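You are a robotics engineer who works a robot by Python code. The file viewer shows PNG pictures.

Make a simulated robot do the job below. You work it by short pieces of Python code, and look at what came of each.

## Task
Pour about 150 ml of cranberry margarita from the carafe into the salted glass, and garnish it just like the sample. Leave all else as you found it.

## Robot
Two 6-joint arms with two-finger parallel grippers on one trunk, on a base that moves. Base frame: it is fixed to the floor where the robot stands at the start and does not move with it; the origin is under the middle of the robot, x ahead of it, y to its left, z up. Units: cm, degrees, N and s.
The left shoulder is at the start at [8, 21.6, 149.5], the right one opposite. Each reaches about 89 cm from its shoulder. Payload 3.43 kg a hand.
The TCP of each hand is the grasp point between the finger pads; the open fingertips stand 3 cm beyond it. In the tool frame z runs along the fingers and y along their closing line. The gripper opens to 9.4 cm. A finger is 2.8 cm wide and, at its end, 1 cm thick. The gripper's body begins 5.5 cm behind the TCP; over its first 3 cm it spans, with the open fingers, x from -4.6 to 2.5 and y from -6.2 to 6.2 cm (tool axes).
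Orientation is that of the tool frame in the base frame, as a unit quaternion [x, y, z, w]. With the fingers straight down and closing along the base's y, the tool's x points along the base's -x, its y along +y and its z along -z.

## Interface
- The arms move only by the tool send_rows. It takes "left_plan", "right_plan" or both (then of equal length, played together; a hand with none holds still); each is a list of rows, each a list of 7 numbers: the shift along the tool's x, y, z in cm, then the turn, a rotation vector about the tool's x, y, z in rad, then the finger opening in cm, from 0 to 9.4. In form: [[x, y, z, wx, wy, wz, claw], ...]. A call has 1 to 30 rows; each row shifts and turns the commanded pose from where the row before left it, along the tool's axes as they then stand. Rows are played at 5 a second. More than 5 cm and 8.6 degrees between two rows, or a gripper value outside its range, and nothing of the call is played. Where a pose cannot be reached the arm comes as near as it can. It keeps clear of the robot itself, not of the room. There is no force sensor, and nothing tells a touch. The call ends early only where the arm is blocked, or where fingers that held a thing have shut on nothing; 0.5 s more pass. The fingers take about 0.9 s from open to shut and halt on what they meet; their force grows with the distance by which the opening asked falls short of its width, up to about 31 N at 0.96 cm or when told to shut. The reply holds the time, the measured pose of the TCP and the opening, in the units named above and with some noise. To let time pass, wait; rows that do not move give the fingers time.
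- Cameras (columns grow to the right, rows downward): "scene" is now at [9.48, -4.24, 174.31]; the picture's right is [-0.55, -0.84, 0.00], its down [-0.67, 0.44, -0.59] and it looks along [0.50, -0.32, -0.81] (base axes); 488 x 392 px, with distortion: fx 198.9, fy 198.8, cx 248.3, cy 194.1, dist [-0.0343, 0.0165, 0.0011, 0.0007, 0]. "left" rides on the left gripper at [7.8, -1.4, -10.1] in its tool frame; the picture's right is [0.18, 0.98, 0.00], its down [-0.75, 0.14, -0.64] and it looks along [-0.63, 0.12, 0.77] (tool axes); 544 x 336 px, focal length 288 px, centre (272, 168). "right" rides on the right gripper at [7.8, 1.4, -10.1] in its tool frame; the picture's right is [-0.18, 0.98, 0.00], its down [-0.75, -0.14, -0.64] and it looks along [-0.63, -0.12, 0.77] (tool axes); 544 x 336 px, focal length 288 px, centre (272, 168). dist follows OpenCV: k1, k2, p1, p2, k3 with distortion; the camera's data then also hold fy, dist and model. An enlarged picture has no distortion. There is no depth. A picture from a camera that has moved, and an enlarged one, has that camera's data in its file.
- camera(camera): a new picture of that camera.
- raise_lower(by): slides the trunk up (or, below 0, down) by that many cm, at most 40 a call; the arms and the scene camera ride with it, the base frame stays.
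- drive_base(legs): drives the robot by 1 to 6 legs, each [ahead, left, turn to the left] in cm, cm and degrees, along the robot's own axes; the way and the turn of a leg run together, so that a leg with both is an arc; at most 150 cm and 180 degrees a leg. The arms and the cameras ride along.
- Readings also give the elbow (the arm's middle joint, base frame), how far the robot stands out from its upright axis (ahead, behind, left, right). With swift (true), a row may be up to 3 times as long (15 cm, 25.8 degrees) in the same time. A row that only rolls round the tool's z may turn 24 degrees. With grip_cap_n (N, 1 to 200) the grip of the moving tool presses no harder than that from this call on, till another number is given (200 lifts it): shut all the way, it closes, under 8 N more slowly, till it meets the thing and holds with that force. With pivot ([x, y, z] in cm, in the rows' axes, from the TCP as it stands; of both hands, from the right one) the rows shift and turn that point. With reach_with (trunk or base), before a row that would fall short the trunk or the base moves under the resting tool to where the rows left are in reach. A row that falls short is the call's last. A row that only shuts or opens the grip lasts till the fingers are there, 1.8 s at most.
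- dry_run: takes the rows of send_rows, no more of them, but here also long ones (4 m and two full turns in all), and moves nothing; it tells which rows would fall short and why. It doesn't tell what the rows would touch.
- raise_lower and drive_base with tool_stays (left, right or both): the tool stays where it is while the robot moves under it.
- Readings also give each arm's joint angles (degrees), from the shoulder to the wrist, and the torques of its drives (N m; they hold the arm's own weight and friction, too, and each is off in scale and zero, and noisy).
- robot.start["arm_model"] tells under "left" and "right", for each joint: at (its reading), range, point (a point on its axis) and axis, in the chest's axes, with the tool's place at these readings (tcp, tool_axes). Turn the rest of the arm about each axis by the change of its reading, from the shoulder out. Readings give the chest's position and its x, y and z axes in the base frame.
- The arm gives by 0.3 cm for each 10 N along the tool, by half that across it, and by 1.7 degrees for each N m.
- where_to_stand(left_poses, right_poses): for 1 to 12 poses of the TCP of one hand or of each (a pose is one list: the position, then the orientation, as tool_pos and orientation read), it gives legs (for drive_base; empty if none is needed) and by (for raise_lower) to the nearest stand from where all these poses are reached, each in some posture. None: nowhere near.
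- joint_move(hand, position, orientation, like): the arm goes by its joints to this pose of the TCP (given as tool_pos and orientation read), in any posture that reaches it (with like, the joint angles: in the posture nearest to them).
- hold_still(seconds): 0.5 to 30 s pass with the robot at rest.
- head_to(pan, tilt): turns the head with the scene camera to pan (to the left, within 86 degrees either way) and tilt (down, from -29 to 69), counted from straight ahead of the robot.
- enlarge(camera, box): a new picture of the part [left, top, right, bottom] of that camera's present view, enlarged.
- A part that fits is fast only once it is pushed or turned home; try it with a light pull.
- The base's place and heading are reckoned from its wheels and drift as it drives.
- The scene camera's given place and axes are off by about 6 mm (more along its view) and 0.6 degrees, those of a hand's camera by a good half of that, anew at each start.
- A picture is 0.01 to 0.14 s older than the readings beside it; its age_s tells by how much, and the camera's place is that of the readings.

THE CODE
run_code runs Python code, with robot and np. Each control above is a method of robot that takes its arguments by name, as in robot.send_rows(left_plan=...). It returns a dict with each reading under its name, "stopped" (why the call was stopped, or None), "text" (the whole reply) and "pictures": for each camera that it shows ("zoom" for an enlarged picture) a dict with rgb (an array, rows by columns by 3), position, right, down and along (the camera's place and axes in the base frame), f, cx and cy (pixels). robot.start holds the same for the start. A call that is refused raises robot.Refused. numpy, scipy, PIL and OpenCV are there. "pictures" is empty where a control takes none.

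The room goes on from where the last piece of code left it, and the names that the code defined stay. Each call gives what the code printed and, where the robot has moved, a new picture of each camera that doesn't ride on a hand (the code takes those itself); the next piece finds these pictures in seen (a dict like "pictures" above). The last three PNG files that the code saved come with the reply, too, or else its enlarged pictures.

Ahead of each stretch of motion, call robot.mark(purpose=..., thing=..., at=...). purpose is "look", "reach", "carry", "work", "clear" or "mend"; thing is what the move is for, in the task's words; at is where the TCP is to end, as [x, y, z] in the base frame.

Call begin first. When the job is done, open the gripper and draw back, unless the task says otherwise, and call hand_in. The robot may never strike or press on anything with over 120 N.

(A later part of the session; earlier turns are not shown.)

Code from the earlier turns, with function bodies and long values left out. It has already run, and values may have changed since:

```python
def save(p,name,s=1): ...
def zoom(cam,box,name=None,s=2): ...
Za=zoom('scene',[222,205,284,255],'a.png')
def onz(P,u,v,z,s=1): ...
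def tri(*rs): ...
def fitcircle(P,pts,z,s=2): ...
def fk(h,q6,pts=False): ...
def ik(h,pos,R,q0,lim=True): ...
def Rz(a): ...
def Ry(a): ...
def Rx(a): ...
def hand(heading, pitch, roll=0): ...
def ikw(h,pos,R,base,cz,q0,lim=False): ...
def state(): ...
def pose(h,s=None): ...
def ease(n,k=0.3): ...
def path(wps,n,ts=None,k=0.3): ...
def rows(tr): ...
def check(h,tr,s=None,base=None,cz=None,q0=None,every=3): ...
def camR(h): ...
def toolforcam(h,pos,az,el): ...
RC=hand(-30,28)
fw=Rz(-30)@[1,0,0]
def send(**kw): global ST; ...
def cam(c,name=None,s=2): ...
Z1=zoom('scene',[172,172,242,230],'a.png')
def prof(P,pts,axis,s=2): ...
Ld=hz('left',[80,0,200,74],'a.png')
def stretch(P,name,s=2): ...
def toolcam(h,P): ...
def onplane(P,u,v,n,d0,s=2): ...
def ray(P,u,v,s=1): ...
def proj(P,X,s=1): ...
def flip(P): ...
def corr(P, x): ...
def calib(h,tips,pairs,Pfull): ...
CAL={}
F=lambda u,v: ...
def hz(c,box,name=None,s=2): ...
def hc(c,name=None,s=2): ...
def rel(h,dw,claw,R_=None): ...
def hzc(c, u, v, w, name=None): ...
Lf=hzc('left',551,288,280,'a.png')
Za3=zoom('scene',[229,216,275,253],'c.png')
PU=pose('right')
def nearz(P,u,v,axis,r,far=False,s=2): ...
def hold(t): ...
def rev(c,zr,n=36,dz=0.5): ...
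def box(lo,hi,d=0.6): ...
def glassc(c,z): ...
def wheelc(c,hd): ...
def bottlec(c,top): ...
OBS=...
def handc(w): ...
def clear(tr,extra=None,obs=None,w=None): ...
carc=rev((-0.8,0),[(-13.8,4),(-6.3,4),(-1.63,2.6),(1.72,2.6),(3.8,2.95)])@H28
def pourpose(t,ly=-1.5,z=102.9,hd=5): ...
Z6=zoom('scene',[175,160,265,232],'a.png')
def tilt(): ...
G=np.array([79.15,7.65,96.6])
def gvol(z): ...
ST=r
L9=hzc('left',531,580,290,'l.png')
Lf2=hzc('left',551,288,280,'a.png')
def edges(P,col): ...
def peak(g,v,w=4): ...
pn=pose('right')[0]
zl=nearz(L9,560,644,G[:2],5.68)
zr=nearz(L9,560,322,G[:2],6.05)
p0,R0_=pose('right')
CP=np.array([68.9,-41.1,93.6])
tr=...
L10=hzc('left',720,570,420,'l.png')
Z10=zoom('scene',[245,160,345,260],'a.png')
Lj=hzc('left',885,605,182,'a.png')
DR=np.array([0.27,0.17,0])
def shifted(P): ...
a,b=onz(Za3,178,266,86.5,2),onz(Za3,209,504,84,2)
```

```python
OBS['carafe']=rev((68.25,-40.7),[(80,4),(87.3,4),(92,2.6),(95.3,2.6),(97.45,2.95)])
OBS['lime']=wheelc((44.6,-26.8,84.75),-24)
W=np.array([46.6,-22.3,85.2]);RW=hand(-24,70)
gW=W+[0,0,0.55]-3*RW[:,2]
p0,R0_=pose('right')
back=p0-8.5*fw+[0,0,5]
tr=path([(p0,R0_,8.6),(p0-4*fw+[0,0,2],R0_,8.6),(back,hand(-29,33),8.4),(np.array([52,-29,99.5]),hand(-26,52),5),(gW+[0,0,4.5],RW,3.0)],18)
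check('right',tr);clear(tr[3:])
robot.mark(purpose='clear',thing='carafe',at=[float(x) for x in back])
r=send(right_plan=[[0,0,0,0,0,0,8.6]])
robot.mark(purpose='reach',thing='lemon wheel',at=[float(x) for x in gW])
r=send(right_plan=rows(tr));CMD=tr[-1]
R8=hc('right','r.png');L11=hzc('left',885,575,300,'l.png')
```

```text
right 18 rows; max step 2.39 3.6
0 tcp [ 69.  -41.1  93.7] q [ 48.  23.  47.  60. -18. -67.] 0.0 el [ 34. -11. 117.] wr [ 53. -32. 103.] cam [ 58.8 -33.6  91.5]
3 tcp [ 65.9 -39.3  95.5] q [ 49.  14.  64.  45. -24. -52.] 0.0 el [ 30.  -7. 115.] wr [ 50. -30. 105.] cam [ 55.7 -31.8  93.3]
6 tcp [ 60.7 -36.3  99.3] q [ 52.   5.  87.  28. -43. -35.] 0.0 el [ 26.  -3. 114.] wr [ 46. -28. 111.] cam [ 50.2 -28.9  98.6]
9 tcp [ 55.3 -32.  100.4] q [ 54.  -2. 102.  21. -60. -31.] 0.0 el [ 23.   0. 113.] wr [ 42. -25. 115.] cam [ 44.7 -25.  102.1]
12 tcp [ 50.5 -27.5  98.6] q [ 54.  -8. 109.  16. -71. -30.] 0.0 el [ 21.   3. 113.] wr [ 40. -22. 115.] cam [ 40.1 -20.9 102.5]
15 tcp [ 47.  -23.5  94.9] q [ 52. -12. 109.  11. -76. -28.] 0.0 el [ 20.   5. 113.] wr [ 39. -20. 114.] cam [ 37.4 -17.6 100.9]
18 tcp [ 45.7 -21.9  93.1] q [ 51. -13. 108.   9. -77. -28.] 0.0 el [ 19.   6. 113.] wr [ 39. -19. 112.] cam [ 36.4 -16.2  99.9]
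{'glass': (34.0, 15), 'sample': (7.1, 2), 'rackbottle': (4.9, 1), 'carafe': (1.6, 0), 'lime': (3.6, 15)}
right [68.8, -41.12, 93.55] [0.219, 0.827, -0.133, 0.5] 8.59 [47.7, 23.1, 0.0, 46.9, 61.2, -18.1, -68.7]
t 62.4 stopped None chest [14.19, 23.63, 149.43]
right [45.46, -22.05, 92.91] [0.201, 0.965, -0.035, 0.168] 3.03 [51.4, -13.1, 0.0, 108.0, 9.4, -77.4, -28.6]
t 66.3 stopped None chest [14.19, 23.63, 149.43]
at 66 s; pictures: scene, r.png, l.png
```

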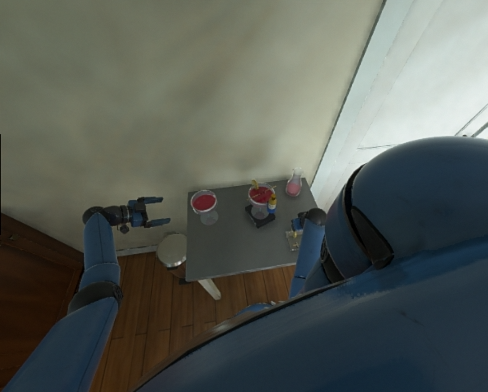

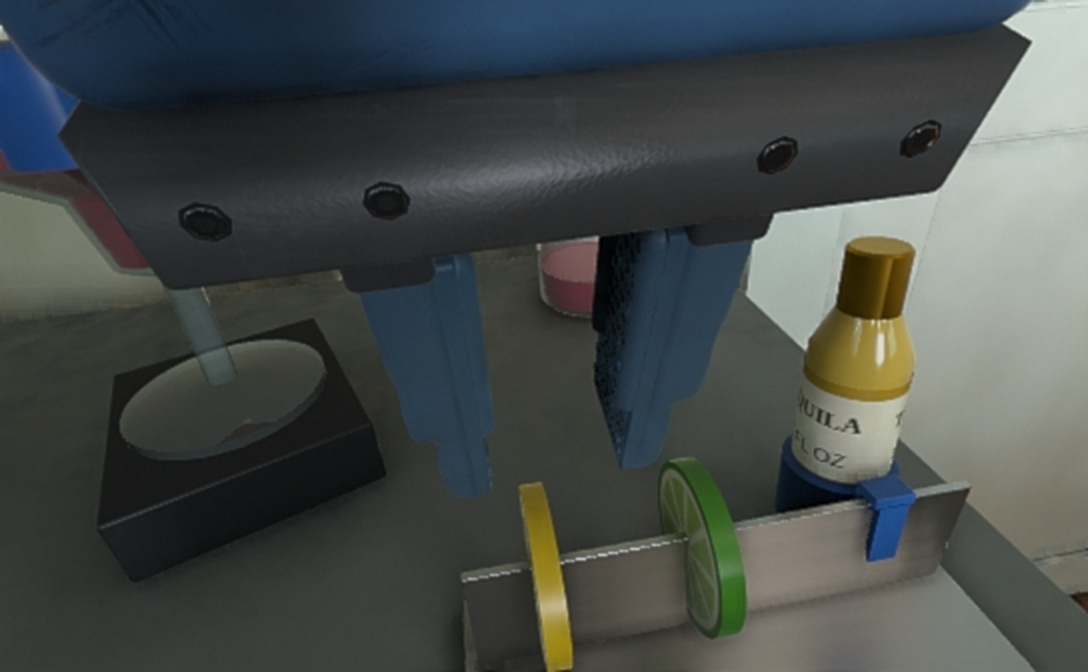

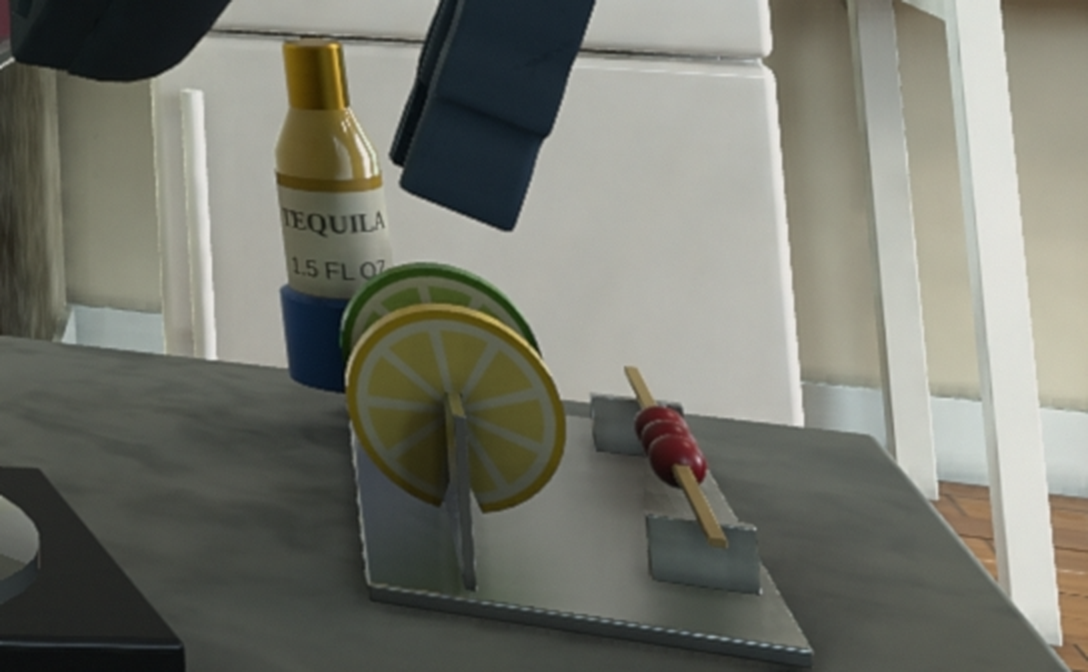

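```python
U=Rz(-24)@np.array([1.,0,0]);V=Rz(-24)@np.array([0,1.,0])
uvz=lambda X:np.array([X@U,X@V,X[2]])
p,R_=pose('right')
tips=[p+R_@[sx*1.4,1.5+0.8,3] for sx in (-1,1)]
for X,uv in zip(tips,[(398,186),(515,233)]):
    Y=onplane(L11,*uv,V,X@V);print('tip fk',uvz(X),'seen',uvz(Y))
print('tipc',uvz(p+R_@[0,0,3]))
X,e=tri(ray(R8,461,578,2),ray(Lj,406,288,2));print('rail end',uvz(X),e)
for uv in [(461,578),(545,563),(885,497),(968,485)]: print(uvz(onz(R8,*uv,X[2],2)))
for uv,z in [((529,484),86.8),((559,668),83.6)]: print('wheel',uvz(onz(R8,*uv,z,2)))
X,e=tri(ray(R8,880,248,2),ray(L11,312,43,2));print('cap',X,uvz(X),e)
print('slit top',uvz(onplane(Lj,395,250,V,W@V+0.35)))
Rf=hzc('right',560,560,360,'a.png');Rg=hzc('right',860,400,560,'b.png')
```

```text
tip fk [52.81  0.67 90.56] seen [52.92  0.67 90.94]
tip fk [50.18  0.64 89.61] seen [50.16  0.64 89.94]
tipc [51.51 -1.65 90.09]
rail end [51.56  1.24 85.25] [0.03, 0.03]
[51.52  1.25 85.25]
[51.49 -1.25 85.25]
[ 51.54 -12.32  85.25]
[ 51.39 -15.14  85.25]
wheel [53.22 -1.15 86.8 ]
wheel [49.28 -1.15 83.6 ]
cap [ 44.78 -33.62  92.73] [ 54.58 -12.5   92.73] [0.16, 0.16]
slit top [51.56 -1.07 85.22]
at 66 s; pictures: a.png, b.png
```

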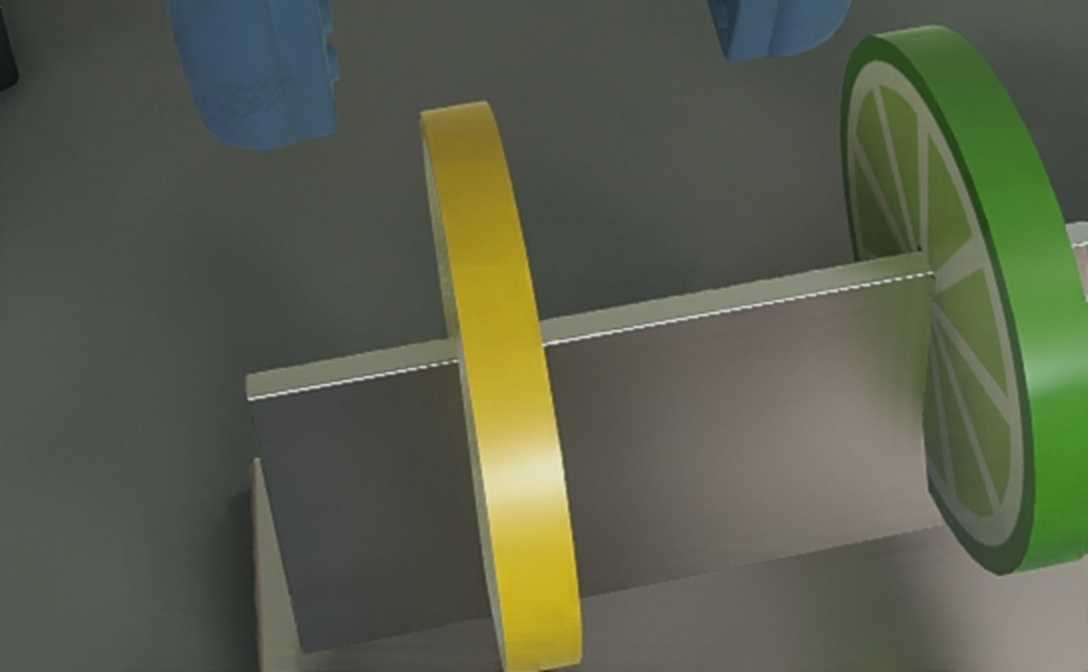

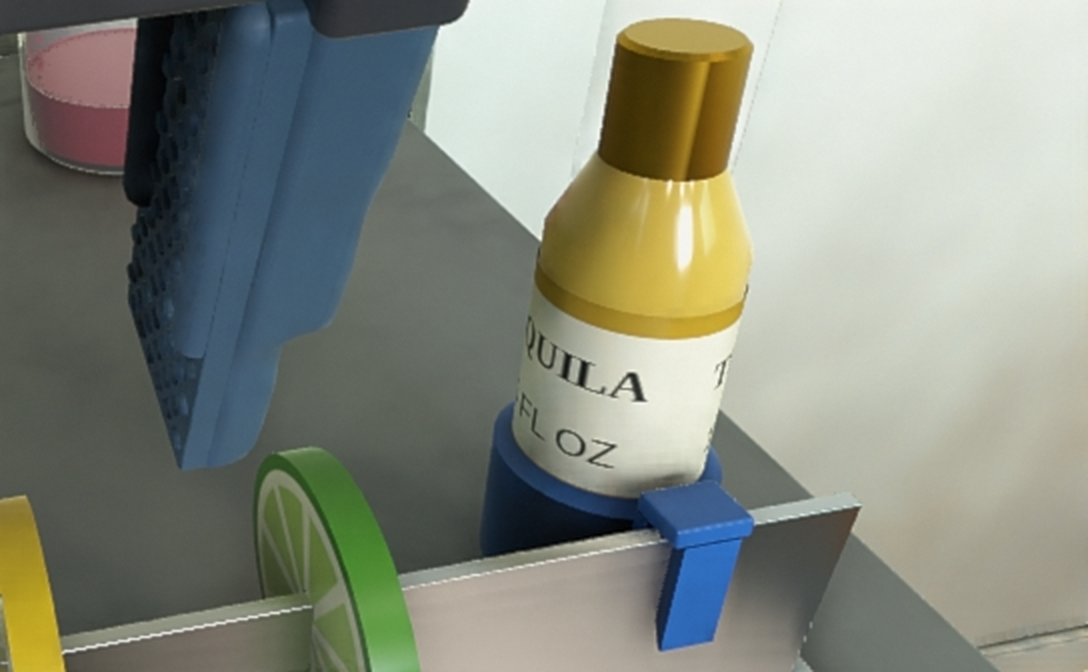

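```python
p0,R0_=pose('right')
tgt=p0+0.45*V+0.0*U+[0,0,-4.65]
tr=path([(p0,R0_,3),(p0+0.4*V+[0,0,-2.2],RW,3),(tgt,RW,2.4)],7)
r=send(right_plan=rows(tr))
R9=hzc('right',560,470,400,'r.png');L12=hzc('left',870,585,200,'l.png')
p,R_=pose('right');print(uvz(p+R_@[0,0,3]))
```

```text
right [45.49, -22.06, 92.89] [0.201, 0.964, -0.035, 0.169] 3.03 [51.4, -13.1, 0.0, 107.9, 9.5, -77.3, -28.5]
t 66.8 stopped None chest [14.19, 23.63, 149.43]
[51.55 -1.64 90.07]
at 67 s; pictures: scene, r.png, l.png
```

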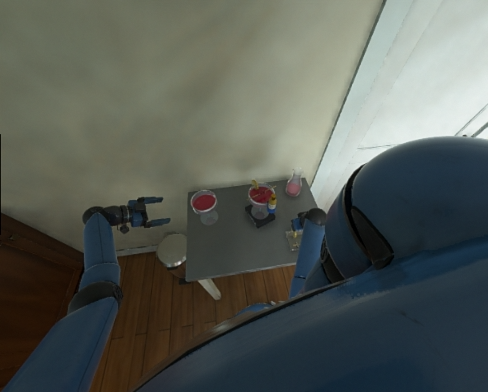

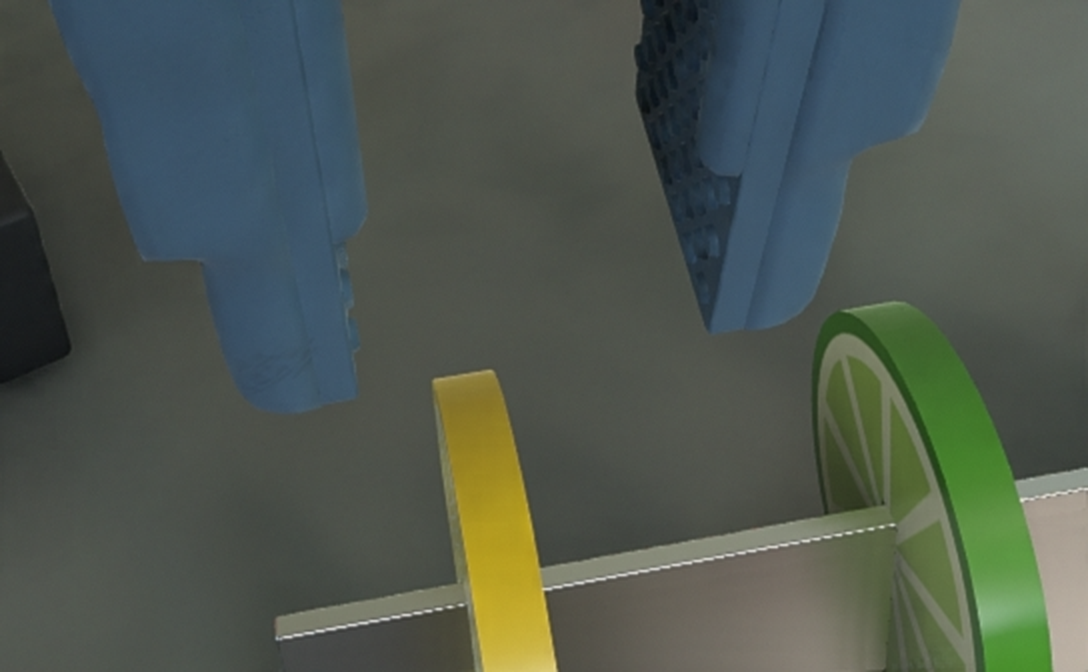

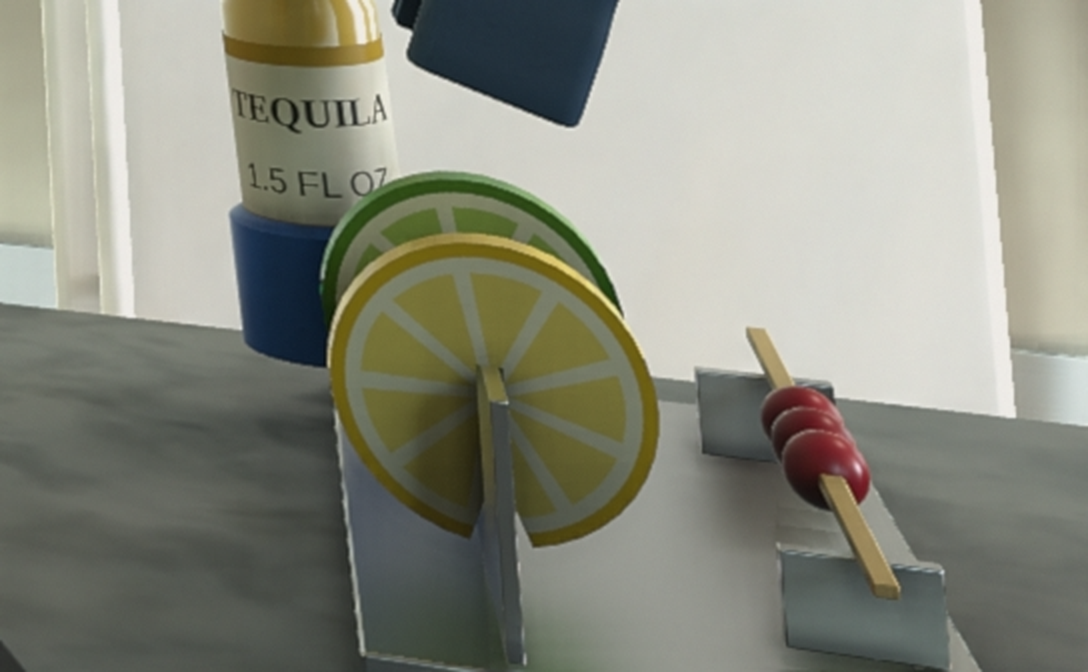

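```python
print(r['text'])
print(robot.dry_run(right_plan=rows(tr))['text'])
check('right',tr)
```

```text
time_s: 66.8
left_tool_pos: [78.7, 26.73, 105.16]
left_orientation: [0.675, 0.562, -0.306, 0.366]
left_gripper_width: 9.38
left_joint angles: [-1.1, 38.5, 0.0, 45.4, 57.2, -85.7, -104.9]
left_joint torques: [-0.78, 18.2, -0.59, 5.22, 1.02, -0.02, 0.04]
left_elbow: [47.66, 44.53, 123.53]
right_tool_pos: [45.49, -22.06, 92.89]
right_orientation: [0.201, 0.964, -0.035, 0.169]
right_gripper_width: 3.03
right_joint angles: [51.4, -13.1, 0.0, 107.9, 9.5, -77.3, -28.5]
right_joint torques: [-0.28, 4.7, -0.58, 6.79, 0.19, 0.34, -0.04]
right_elbow: [18.96, 5.5, 113.29]
right hand out of reach, approached as far as the arm can: row 2 (row 2: the arm would meet the robot's body; short by 0.7 cm and 0.0 degrees)
right joints allow a turn about the tool's z of: [200.0, -140.0]
trunk travel left (down, up): [-82.6, 1.4]
robot x, y, heading: [13.87, 23.87, -0.1]
stands out: [71.0, 40.4, 37.2, 50.3]
chest position: [14.19, 23.63, 149.43]
chest axes: [[1.0, -0.0009, -0.0002], [0.0009, 1.0, 0.0], [0.0002, 0.0, 1.0]]
head pan, tilt: [-33.2, 53.7]
right hand would fall short: row 2, 3, 4 (row 2: the arm would meet the robot's body; short by 0.7 cm and 0.0 degrees; another posture of the arm reaches the last pose; with reach_with the robot looks for a place from which the rows are in reach)
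right 7 rows; max step 0.87 0.2
0 tcp [ 45.5 -22.   92.9] q [ 51. -13. 108.   9. -77. -29.] 0.0 el [ 19.   6. 113.] wr [ 39. -19. 112.] cam [ 36.2 -16.5  99.8]
3 tcp [ 45.6 -21.7  91.1] q [ 51. -13. 105.   9. -74. -28.] 0.0 el [ 19.   6. 113.] wr [ 39. -19. 110.] cam [ 36.3 -16.1  97.9]
6 tcp [ 45.6 -21.6  88.6] q [ 51. -13. 100.   9. -69. -29.] 0.0 el [ 19.   6. 113.] wr [ 39. -19. 108.] cam [ 36.4 -16.   95.4]
7 tcp [ 45.6 -21.6  88.3] q [ 51. -13.  99.   9. -68. -29.] 0.0 el [ 19.   6. 113.] wr [ 39. -19. 108.] cam [ 36.4 -16.   95.1]
at 67 s; pictures: scene
```

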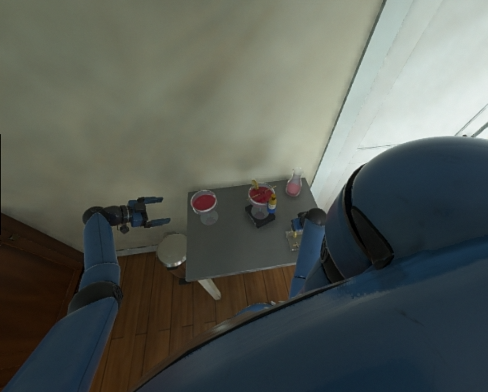

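```python
def send(**kw):
    global ST
    r=robot.send_rows(**kw);ST=r
    for h in ('left','right'):
        if h+'_plan' in kw: print(h,r[h+'_tool_pos'],r[h+'_orientation'],r[h+'_gripper_width'],r[h+'_joint angles'],r[h+'_joint torques'])
    print('t',r['time_s'],'stopped',r['stopped'],'chest',r['chest position'])
    for l in r['text'].split('\n'):
        if not l.startswith(('time_s','left_','right_','trunk','robot x','stands','chest','head','right joints','left joints')): print('!!',l)
    return r
def dry(tr):
    t=robot.dry_run(right_plan=rows(tr))['text'];print(t);return t.startswith('every row')
RW=hand(-24,77)
p0,R0_=pose('right');tip0=p0+3*R0_[:,2]
tgt=tip0+0.45*V+[0,0,-4.62]-3*RW[:,2];Rm=hand(-24,75.5)
tr=path([(p0,R0_,3),(tip0+0.4*V+[0,0,-2.2]-3*Rm[:,2],Rm,3),(tgt,RW,2.4)],7)
check('right',tr);clear(tr)
if dry(tr):
    robot.mark(purpose='reach',thing='lemon wheel',at=[float(x) for x in tgt])
    r=send(right_plan=rows(tr))
    R9=hzc('right',560,470,400,'r.png');L12=hzc('left',870,585,200,'l.png')
    p,R_=pose('right');print(uvz(p+R_@[0,0,3]))
```

```text
right 7 rows; max step 0.95 1.7
0 tcp [ 45.5 -22.1  92.9] q [ 52. -13. 108.   9. -77. -29.] 0.0 el [ 19.   6. 113.] wr [ 39. -19. 112.] cam [ 36.2 -16.5  99.7]
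3 tcp [ 45.8 -21.8  91.4] q [ 49. -11. 104.   7. -79. -26.] 0.0 el [ 20.   5. 113.] wr [ 41. -20. 111.] cam [ 37.  -16.4  99. ]
6 tcp [ 46.  -21.8  88.8] q [ 48.  -9.  98.   6. -77. -25.] 0.0 el [ 21.   4. 113.] wr [ 42. -20. 109.] cam [ 37.5 -16.5  96.8]
7 tcp [ 46.  -21.8  88.4] q [ 48.  -9.  97.   5. -76. -25.] 0.0 el [ 21.   4. 113.] wr [ 42. -20. 108.] cam [ 37.5 -16.5  96.5]
{'glass': (33.4, 5), 'sample': (7.1, 4), 'rackbottle': (6.6, 7), 'carafe': (22.6, 4), 'lime': (2.1, 7)}
every row is in reach
right [46.06, -21.84, 88.44] [0.207, 0.972, -0.026, 0.108] 2.43 [47.7, -9.1, 0.0, 97.4, 5.0, -76.5, -24.4] [-0.25, 5.98, -0.6, 6.93, 0.03, 0.18, 0.01]
t 68.5 stopped None chest [14.2, 23.61, 149.43]
[51.62 -1.24 85.51]
at 69 s; pictures: scene, r.png, l.png
```

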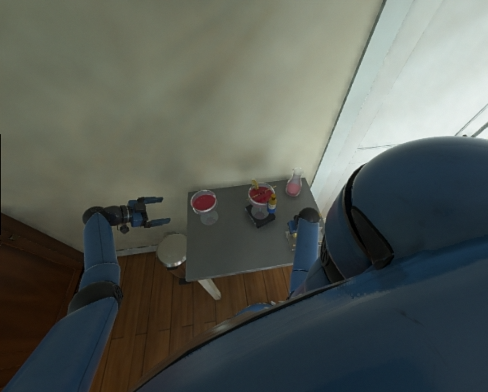

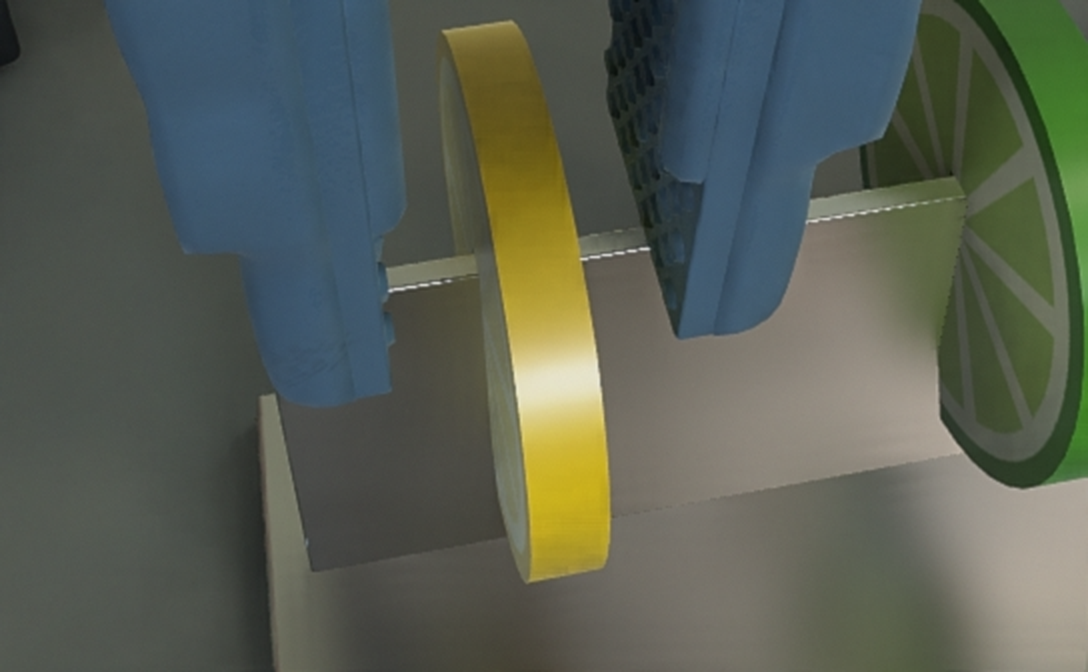

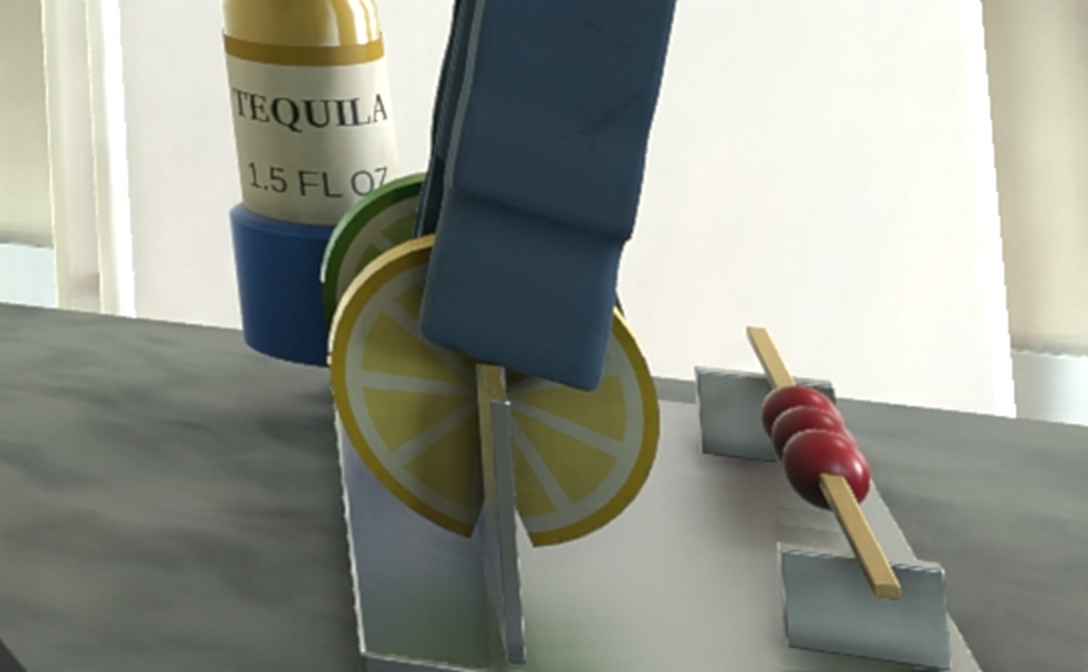

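```python
r=send(right_plan=[[0,0,0,0,0,0,0]],grip_cap_n=14)
PW=pose('right')
robot.mark(purpose='carry',thing='lemon wheel',at=[84.4,7.3,99.9])
p0,R0_=pose('right')
tr=path([(p0,R0_,0),(p0+[0,0,4],R0_,0)],6)
r=send(right_plan=rows(tr))
R10=hzc('right',560,470,400,'r.png');L13=hzc('left',870,575,260,'l.png')
```

```text
right [46.03, -21.84, 88.45] [0.208, 0.972, -0.021, 0.11] 0.69 [48.1, -9.0, 0.0, 97.3, 5.5, -76.6, -24.8] [-0.31, 5.32, -0.59, 6.33, 0.15, 0.1, -0.04]
t 70.1 stopped None chest [14.17, 23.64, 149.44]
right [46.02, -21.81, 92.34] [0.208, 0.972, -0.021, 0.11] 0.69 [48.2, -9.6, 0.0, 105.0, 5.5, -83.8, -24.2] [-0.37, 6.45, -0.57, 6.79, 0.14, 0.13, -0.01]
t 71.7 stopped None chest [14.19, 23.63, 149.43]
at 72 s; pictures: scene, r.png, l.png
```

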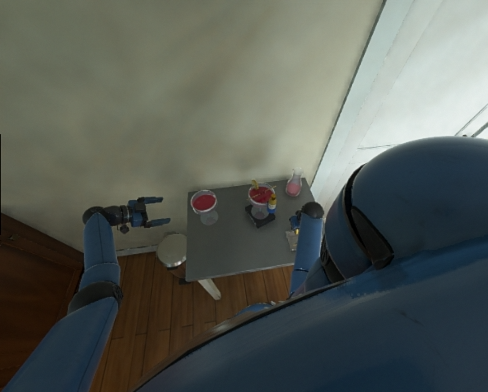

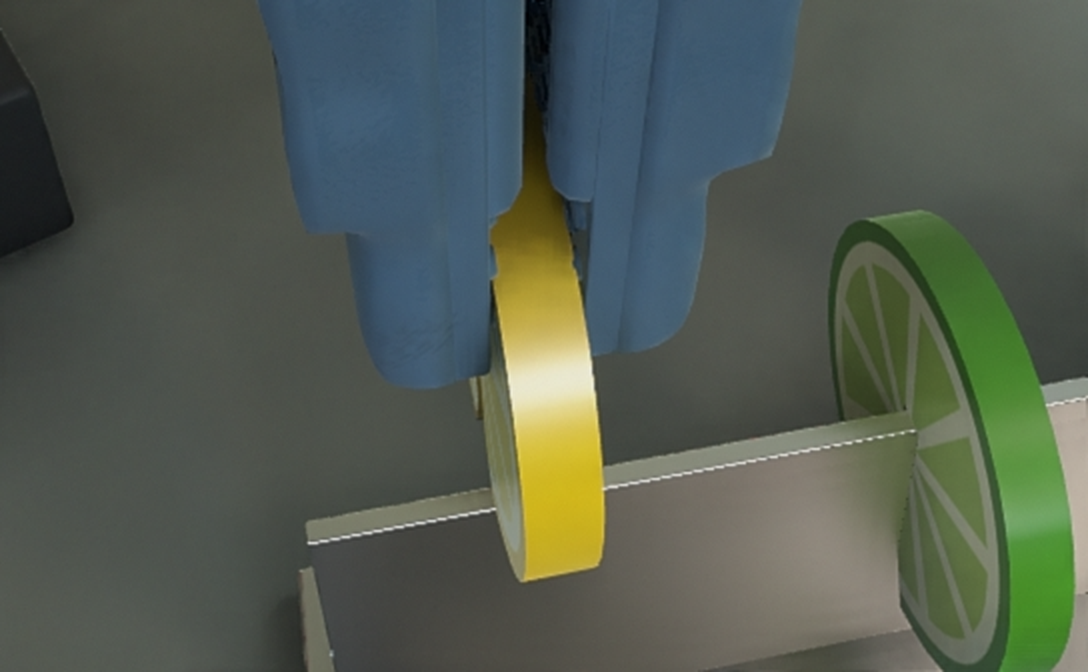

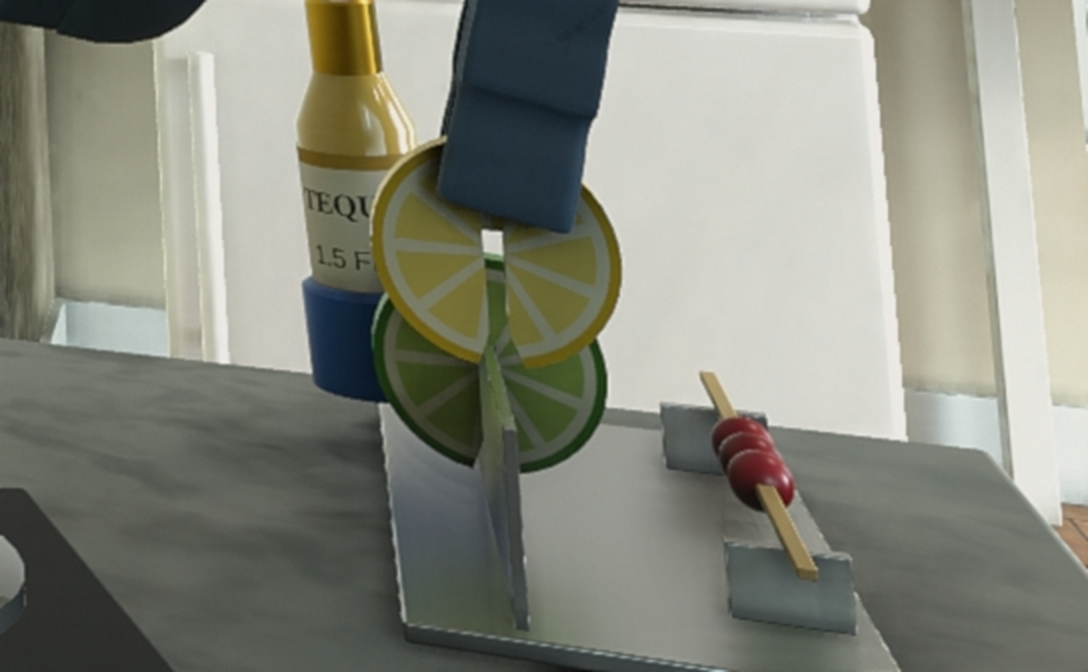

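```python
OBS['sample']=OBS['sample']+DR
p0,R0_=pose('right')
SL=PW[1].T@((51.56*U-1.24*V+[0,0,85.0])-PW[0]);print(SL)
whc=(wheelc(51.56*U-1.24*V+[0,0,84.55],-24)-PW[0])@PW[1]
AZ=-3;ER=Rz(AZ)@np.array([1.,0,0]);ET=Rz(AZ)@np.array([0,1.,0])
RP=Rz(AZ+24)@PW[1];G=np.array([79.1,7.65,96.65])
pP=G+5.92*ER-RP@SL
tr=path([(p0,R0_,0),(np.array([47,-15.5,100.5]),hand(-22,76),0),(np.array([55,-3,106.5]),hand(-14,73),0),(np.array([73,5.7,108.5]),hand(-6,75),0),(pP+[0,0,4.4],RP,0)],22)
check('right',tr,every=2);clear(tr,whc,w=0.7);dry(tr)
```

```text
[ 0.16 -0.03  3.5 ]
right 22 rows; max step 3.47 1.8
0 tcp [ 46.  -21.8  92.3] q [ 48. -10. 105.   6. -84. -24.] 0.0 el [ 21.   4. 113.] wr [ 42. -20. 112.] cam [ 37.6 -16.5 100.5]
2 tcp [ 46.1 -20.9  93.8] q [ 47. -11. 108.   5. -86. -23.] 0.0 el [ 20.   4. 113.] wr [ 42. -19. 114.] cam [ 37.6 -15.6 101.9]
4 tcp [ 46.4 -18.1  97.6] q [ 43. -13. 117.   5. -91. -19.] 0.0 el [ 19.   5. 113.] wr [ 42. -16. 118.] cam [ 37.8 -13.  105.6]
6 tcp [ 47.6 -13.8 101.9] q [ 34. -15. 127.   3. -97. -13.] 0.0 el [ 17.   5. 114.] wr [ 43. -12. 122.] cam [ 38.7  -8.9 109.7]
8 tcp [ 50.4  -8.5 104.6] q [  21.  -14.  131.    1. -101.   -3.] 0.0 el [ 17.   4. 113.] wr [ 45.  -7. 124.] cam [ 41.   -4.1 112.3]
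10 tcp [ 54.6  -3.4 106.4] q [   9.   -9.  130.   -2. -104.    5.] 0.0 el [ 20.   2. 113.] wr [ 49.  -2. 126.] cam [ 44.8   0.5 113.8]
12 tcp [ 59.9   0.7 107.9] q [   0.   -0.  124.   -3. -107.   10.] 0.0 el [ 26.   2. 113.] wr [ 54.   2. 128.] cam [ 50.1   4.1 115.3]
14 tcp [ 66.1   3.6 108.8] q [  -4.   10.  113.   -4. -108.   11.] 0.0 el [ 32.   3. 114.] wr [ 61.   5. 129.] cam [ 56.2   6.6 116.4]
16 tcp [ 72.6   5.6 108.6] q [  -5.   20.   99.   -3. -104.   10.] 0.0 el [ 38.   3. 117.] wr [ 67.   6. 128.] cam [ 62.7   8.1 116.3]
18 tcp [ 78.7   6.7 106.9] q [ -6.  29.  81.  -2. -96.  10.] 0.0 el [ 43.   4. 119.] wr [ 74.   7. 127.] cam [ 68.8   8.9 114.8]
20 tcp [ 82.9   7.2 105.2] q [ -5.  36.  65.  -2. -88.   9.] 0.0 el [ 46.   4. 122.] wr [ 78.   7. 125.] cam [ 73.1   9.2 113.2]
22 tcp [ 84.4   7.4 104.5] q [ -5.  40.  58.  -2. -85.   9.] 0.0 el [ 48.   5. 124.] wr [ 80.   8. 124.] cam [ 74.6   9.3 112.6]
{'glass': (1.5, 22), 'sample': (4.5, 7), 'rackbottle': (8.1, 0), 'carafe': (22.1, 0), 'lime': (4.3, 0)}
every row is in reach
at 72 s; pictures: scene
```

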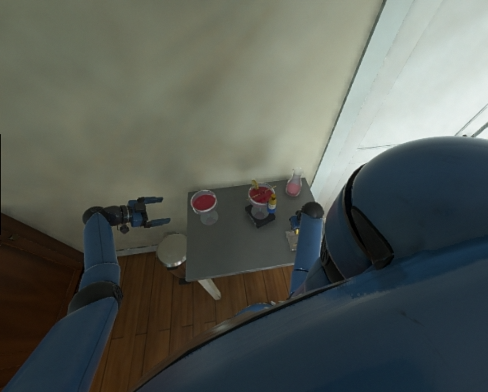

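```python
robot.mark(purpose='carry',thing='lemon wheel',at=[float(x) for x in pP])
r=send(right_plan=rows(tr));CMD=tr[-1]
R11=hc('right','r.png');L14=hzc('left',440,520,280,'l.png');Z12=zoom('scene',[175,175,235,223],'a.png')
```

```text
right [84.41, 7.42, 104.3] [0.029, 0.993, -0.004, 0.113] 0.69 [-5.8, 39.8, 0.0, 57.6, -2.3, -84.6, 9.1] [-0.12, 19.94, -0.61, 6.86, -0.05, 0.32, -0.04]
t 76.3 stopped None chest [14.22, 23.63, 149.43]
at 76 s; pictures: scene, r.png, l.png, a.png
```

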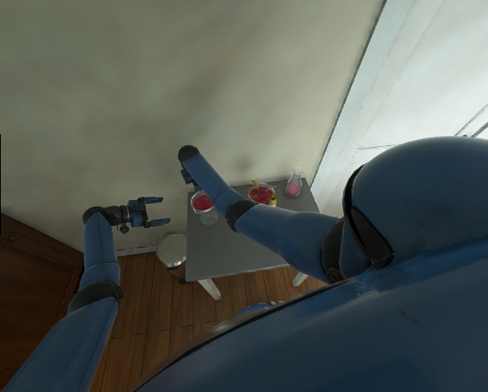

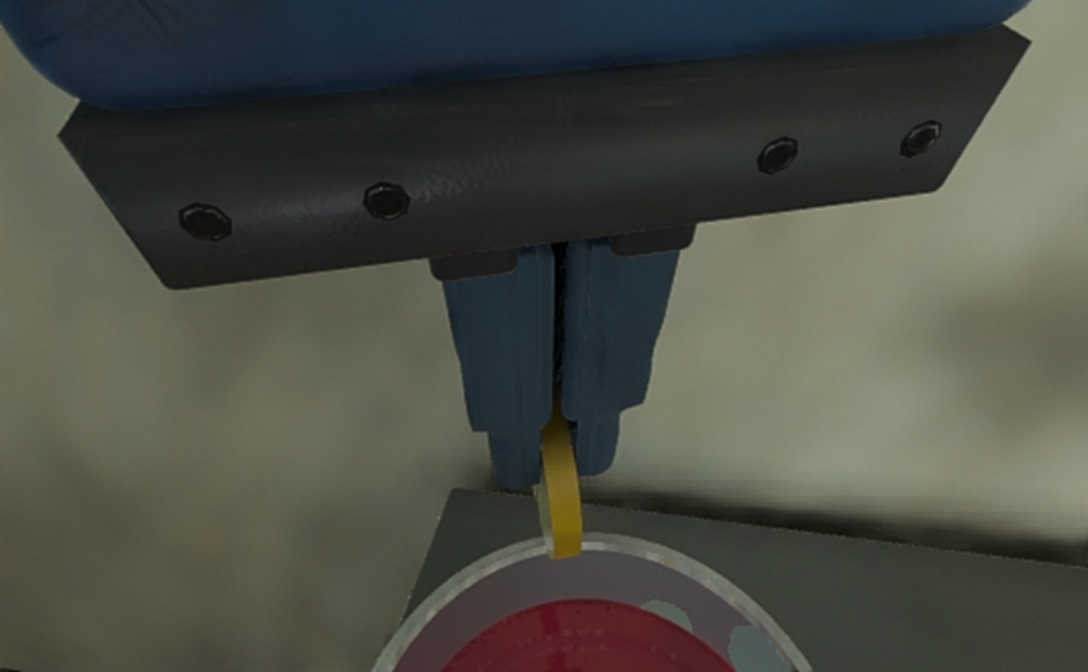

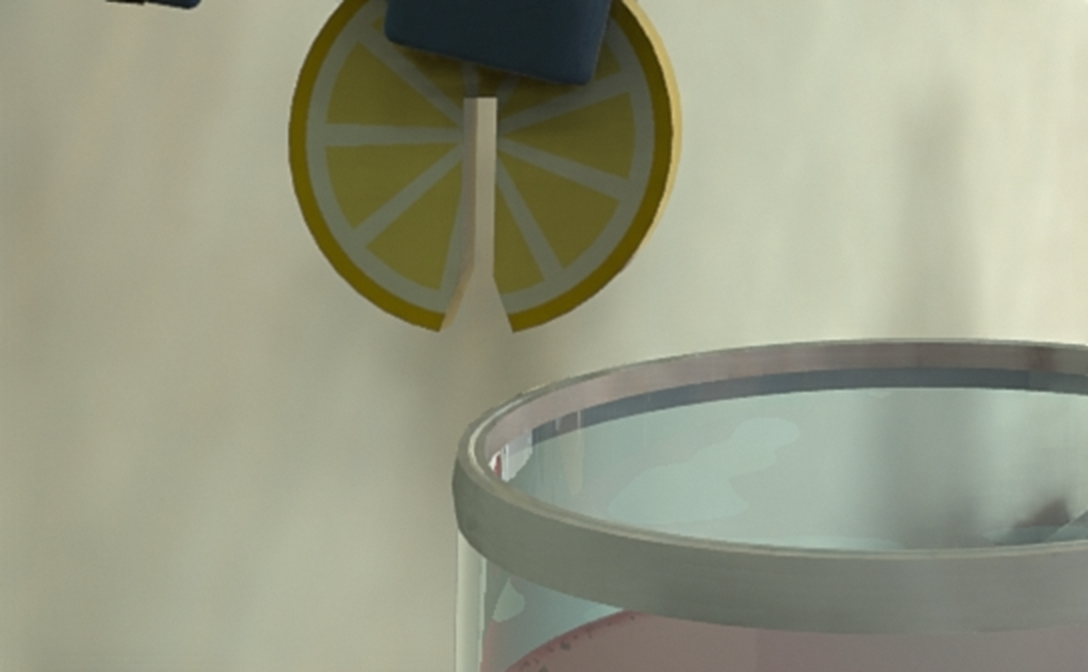

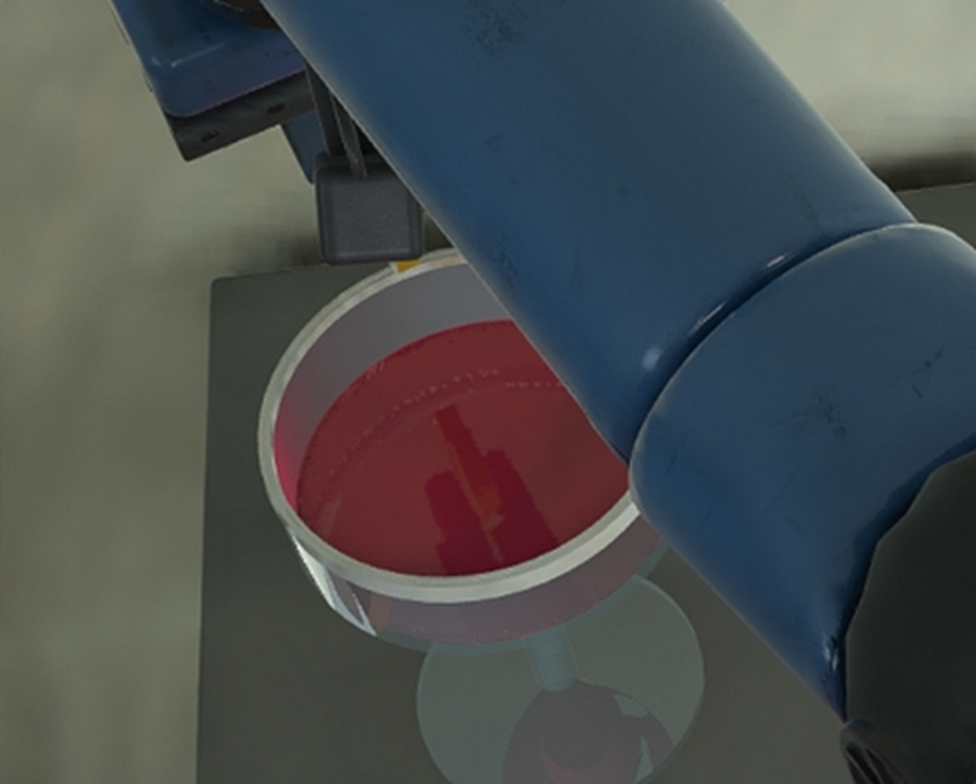

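```python
Rh=hzc('right',590,560,500,'a.png');L15=hzc('left',531,580,290,'b.png')
p,R_=pose('right');n=R_[:,1]
for uv in [(464,97),(496,97),(461,272),(493,275),(440,332),(513,332),(289,140),(672,135)]:
    X=onplane(L14,*uv,n,p@n+0.35);print(uv,((X-G)@ER).round(3),((X-G)@ET).round(2),X[2].round(2))
print(prof(L14,[(452,482),(455,560),(455,660),(481,600),(481,660),(487,460),(470,452)],G[:2]))
print(prof(L9,[(116,250),(1002,252),(118,400),(999,400),(141,450),(977,450)],G[:2]))
for z in (96.3,96.5,96.7): print(z,fitcircle(R11,[(372,668),(415,609),(470,566),(530,539),(600,533),(660,545),(720,574),(775,620),(812,668)],z))
```

```text
(464, 97) 6.244 0.39 101.0
(496, 97) 5.799 0.39 101.0
(461, 272) 6.231 0.38 98.67
(493, 275) 5.789 0.39 98.63
(440, 332) 6.501 0.38 97.88
(513, 332) 5.499 0.39 97.89
(289, 140) 8.669 0.37 100.42
(672, 135) 3.362 0.41 100.5
[[ 6.17 96.24]
 [ 6.11 95.27]
 [ 6.08 94.04]
 [ 5.77 94.74]
 [ 5.75 94.  ]
 [ 5.73 96.47]
 [ 5.95 96.59]]
[[ 6.11 96.31]
 [-6.06 96.22]
 [ 6.04 94.38]
 [-5.97 94.3 ]
 [ 5.72 93.7 ]
 [-5.66 93.62]]
96.3 (array([79.37,  7.99]), np.float64(6.07), 0.017)
96.5 (array([79.32,  8.01]), np.float64(5.99), 0.017)
96.7 (array([79.26,  8.03]), np.float64(5.91), 0.016)
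at 76 s; pictures: a.png, b.png
```

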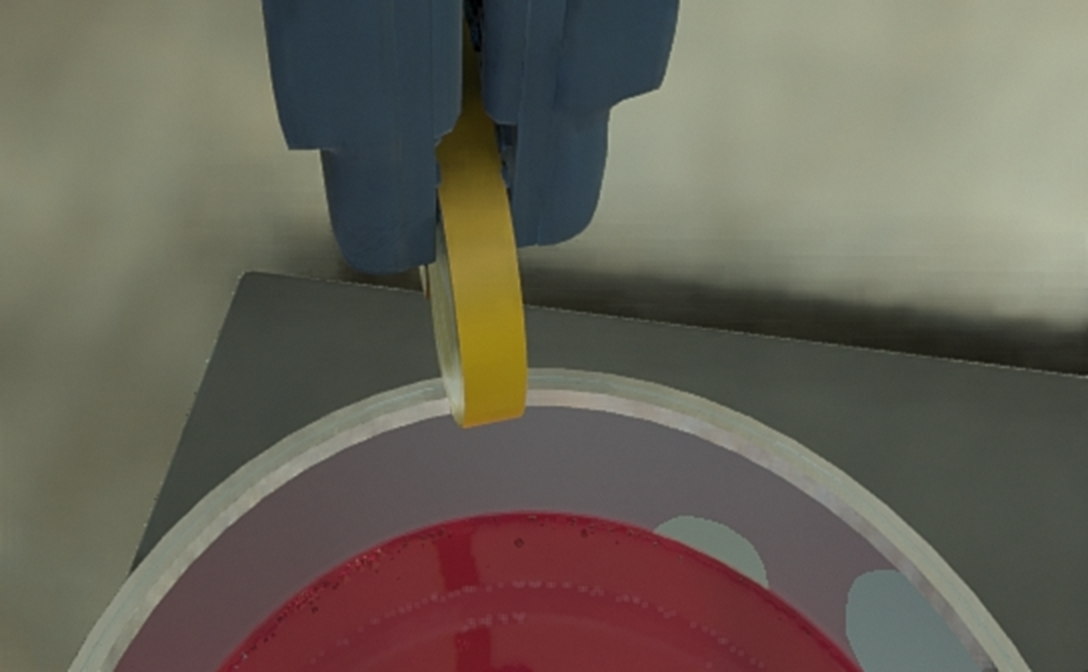

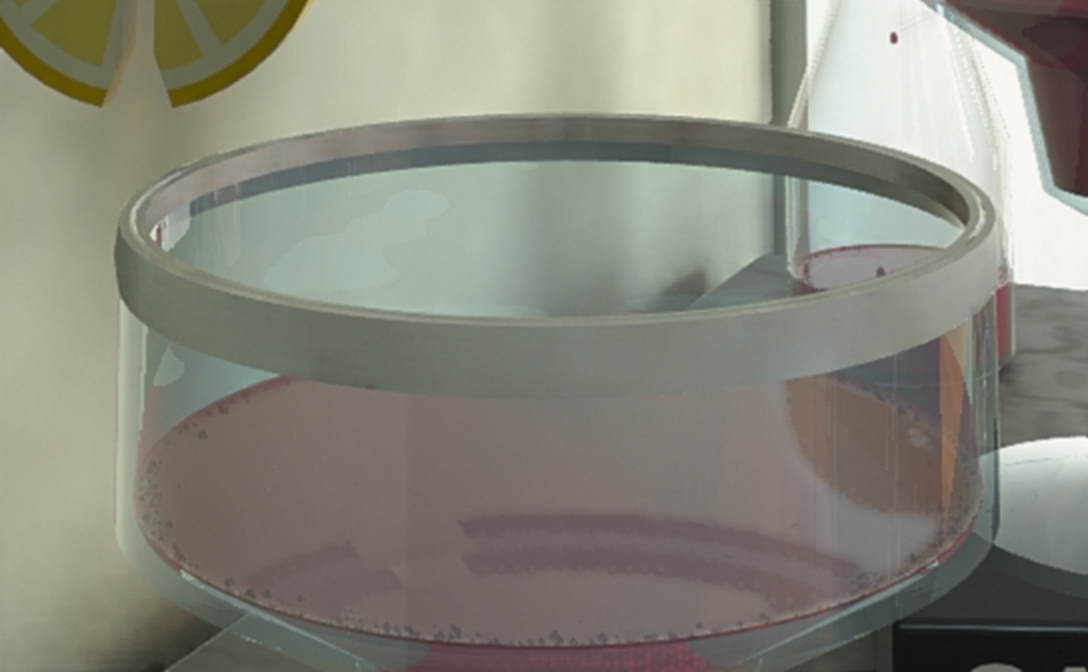

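```python
G=np.array([79.13,7.98,96.65])
def line(d,n,claw=0,k=0.4):
    p0,R0_=pose('right');return path([(p0,R0_,claw),(p0+np.array(d,float),R0_,claw)],n,k=k)
p0,R0_=pose('right');dd=-0.12*ER+0.3*ET
tr=path([(p0,R0_,0),(p0+0.85*dd+[0,0,-0.8],R0_,0),(p0+dd+[0,0,-1.7],R0_,0)],5)
r=send(right_plan=rows(tr))
L16=hzc('left',425,535,182,'l.png')
```

```text
right [84.23, 7.6, 102.73] [0.029, 0.993, -0.004, 0.114] 0.69 [-6.0, 39.6, 0.0, 55.0, -2.3, -81.7, 9.4] [-0.81, 19.43, -0.68, 6.99, -0.07, 0.31, 0.0]
t 77.8 stopped None chest [14.21, 23.63, 149.43]
at 78 s; pictures: scene, l.png
```

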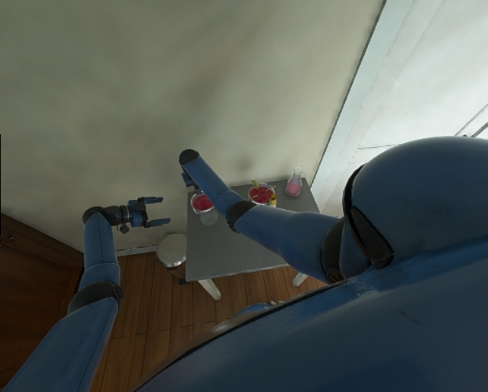

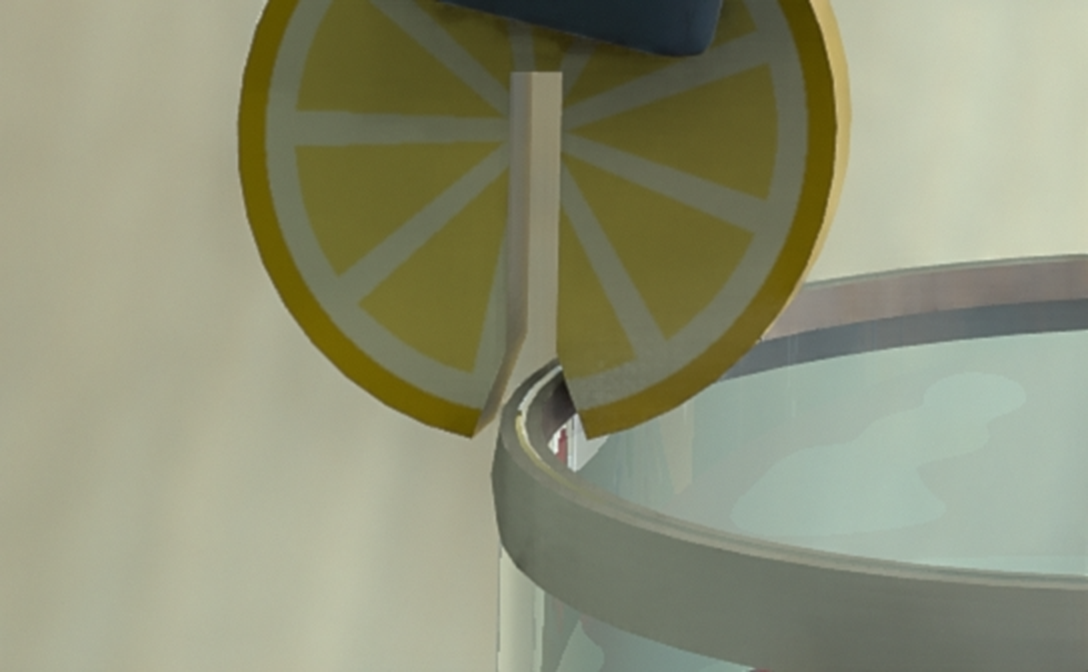

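```python
p,R_=pose('right');n=R_[:,1]
for uv in [(510,72),(561,72),(507,335),(556,340)]:
    X=onplane(L16,*uv,n,p@n+0.35);print(uv,((X-G)@ER).round(3),((X-G)@ET).round(2),X[2].round(2))
print(prof(L16,[(491,482),(496,600),(537,630),(543,440),(520,425)],G[:2]))
zs_=onplane(L16,535,72,n,p@n+0.35)[2]
zr=np.mean([nearz(L15,560,321,G[:2],5.88),nearz(L15,560,116,G[:2],5.88,True)]);print(zs_,zr,nearz(L15,560,321,G[:2],5.88))
```

```text
(510, 72) 6.154 0.23 99.36
(561, 72) 5.699 0.23 99.37
(507, 335) 6.129 0.22 97.13
(556, 340) 5.695 0.23 97.09
[[ 6.08 96.25]
 [ 6.02 95.3 ]
 [ 5.68 95.03]
 [ 5.66 96.54]
 [ 5.85 96.68]]
99.36625574208863 96.69417851553834 96.73160387894391
at 78 s; pictures: none, as the robot has not moved
```

```python
p0,R0_=pose('right');dd=-0.04*ER+0.05*ET
tr=path([(p0,R0_,0),(p0+dd+[0,0,-0.8],R0_,0),(p0+dd+[0,0,-2.8],R0_,0)],8)
robot.mark(purpose='work',thing='lemon wheel',at=[float(x) for x in tr[-1][0]])
r=send(right_plan=rows(tr))
L17=hzc('left',425,575,182,'l.png');L18=hzc('left',531,580,290,'a.png');R12=hzc('right',560,470,300,'r.png')
```

```text
right [84.1, 7.83, 99.91] [0.029, 0.993, -0.004, 0.114] 0.69 [-6.1, 40.1, 0.0, 49.0, -2.4, -76.3, 9.8] [-0.16, 19.7, -0.64, 5.96, -0.01, 0.4, -0.02]
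t 79.6 stopped None chest [14.21, 23.63, 149.44]
at 80 s; pictures: scene, l.png, a.png, r.png
```

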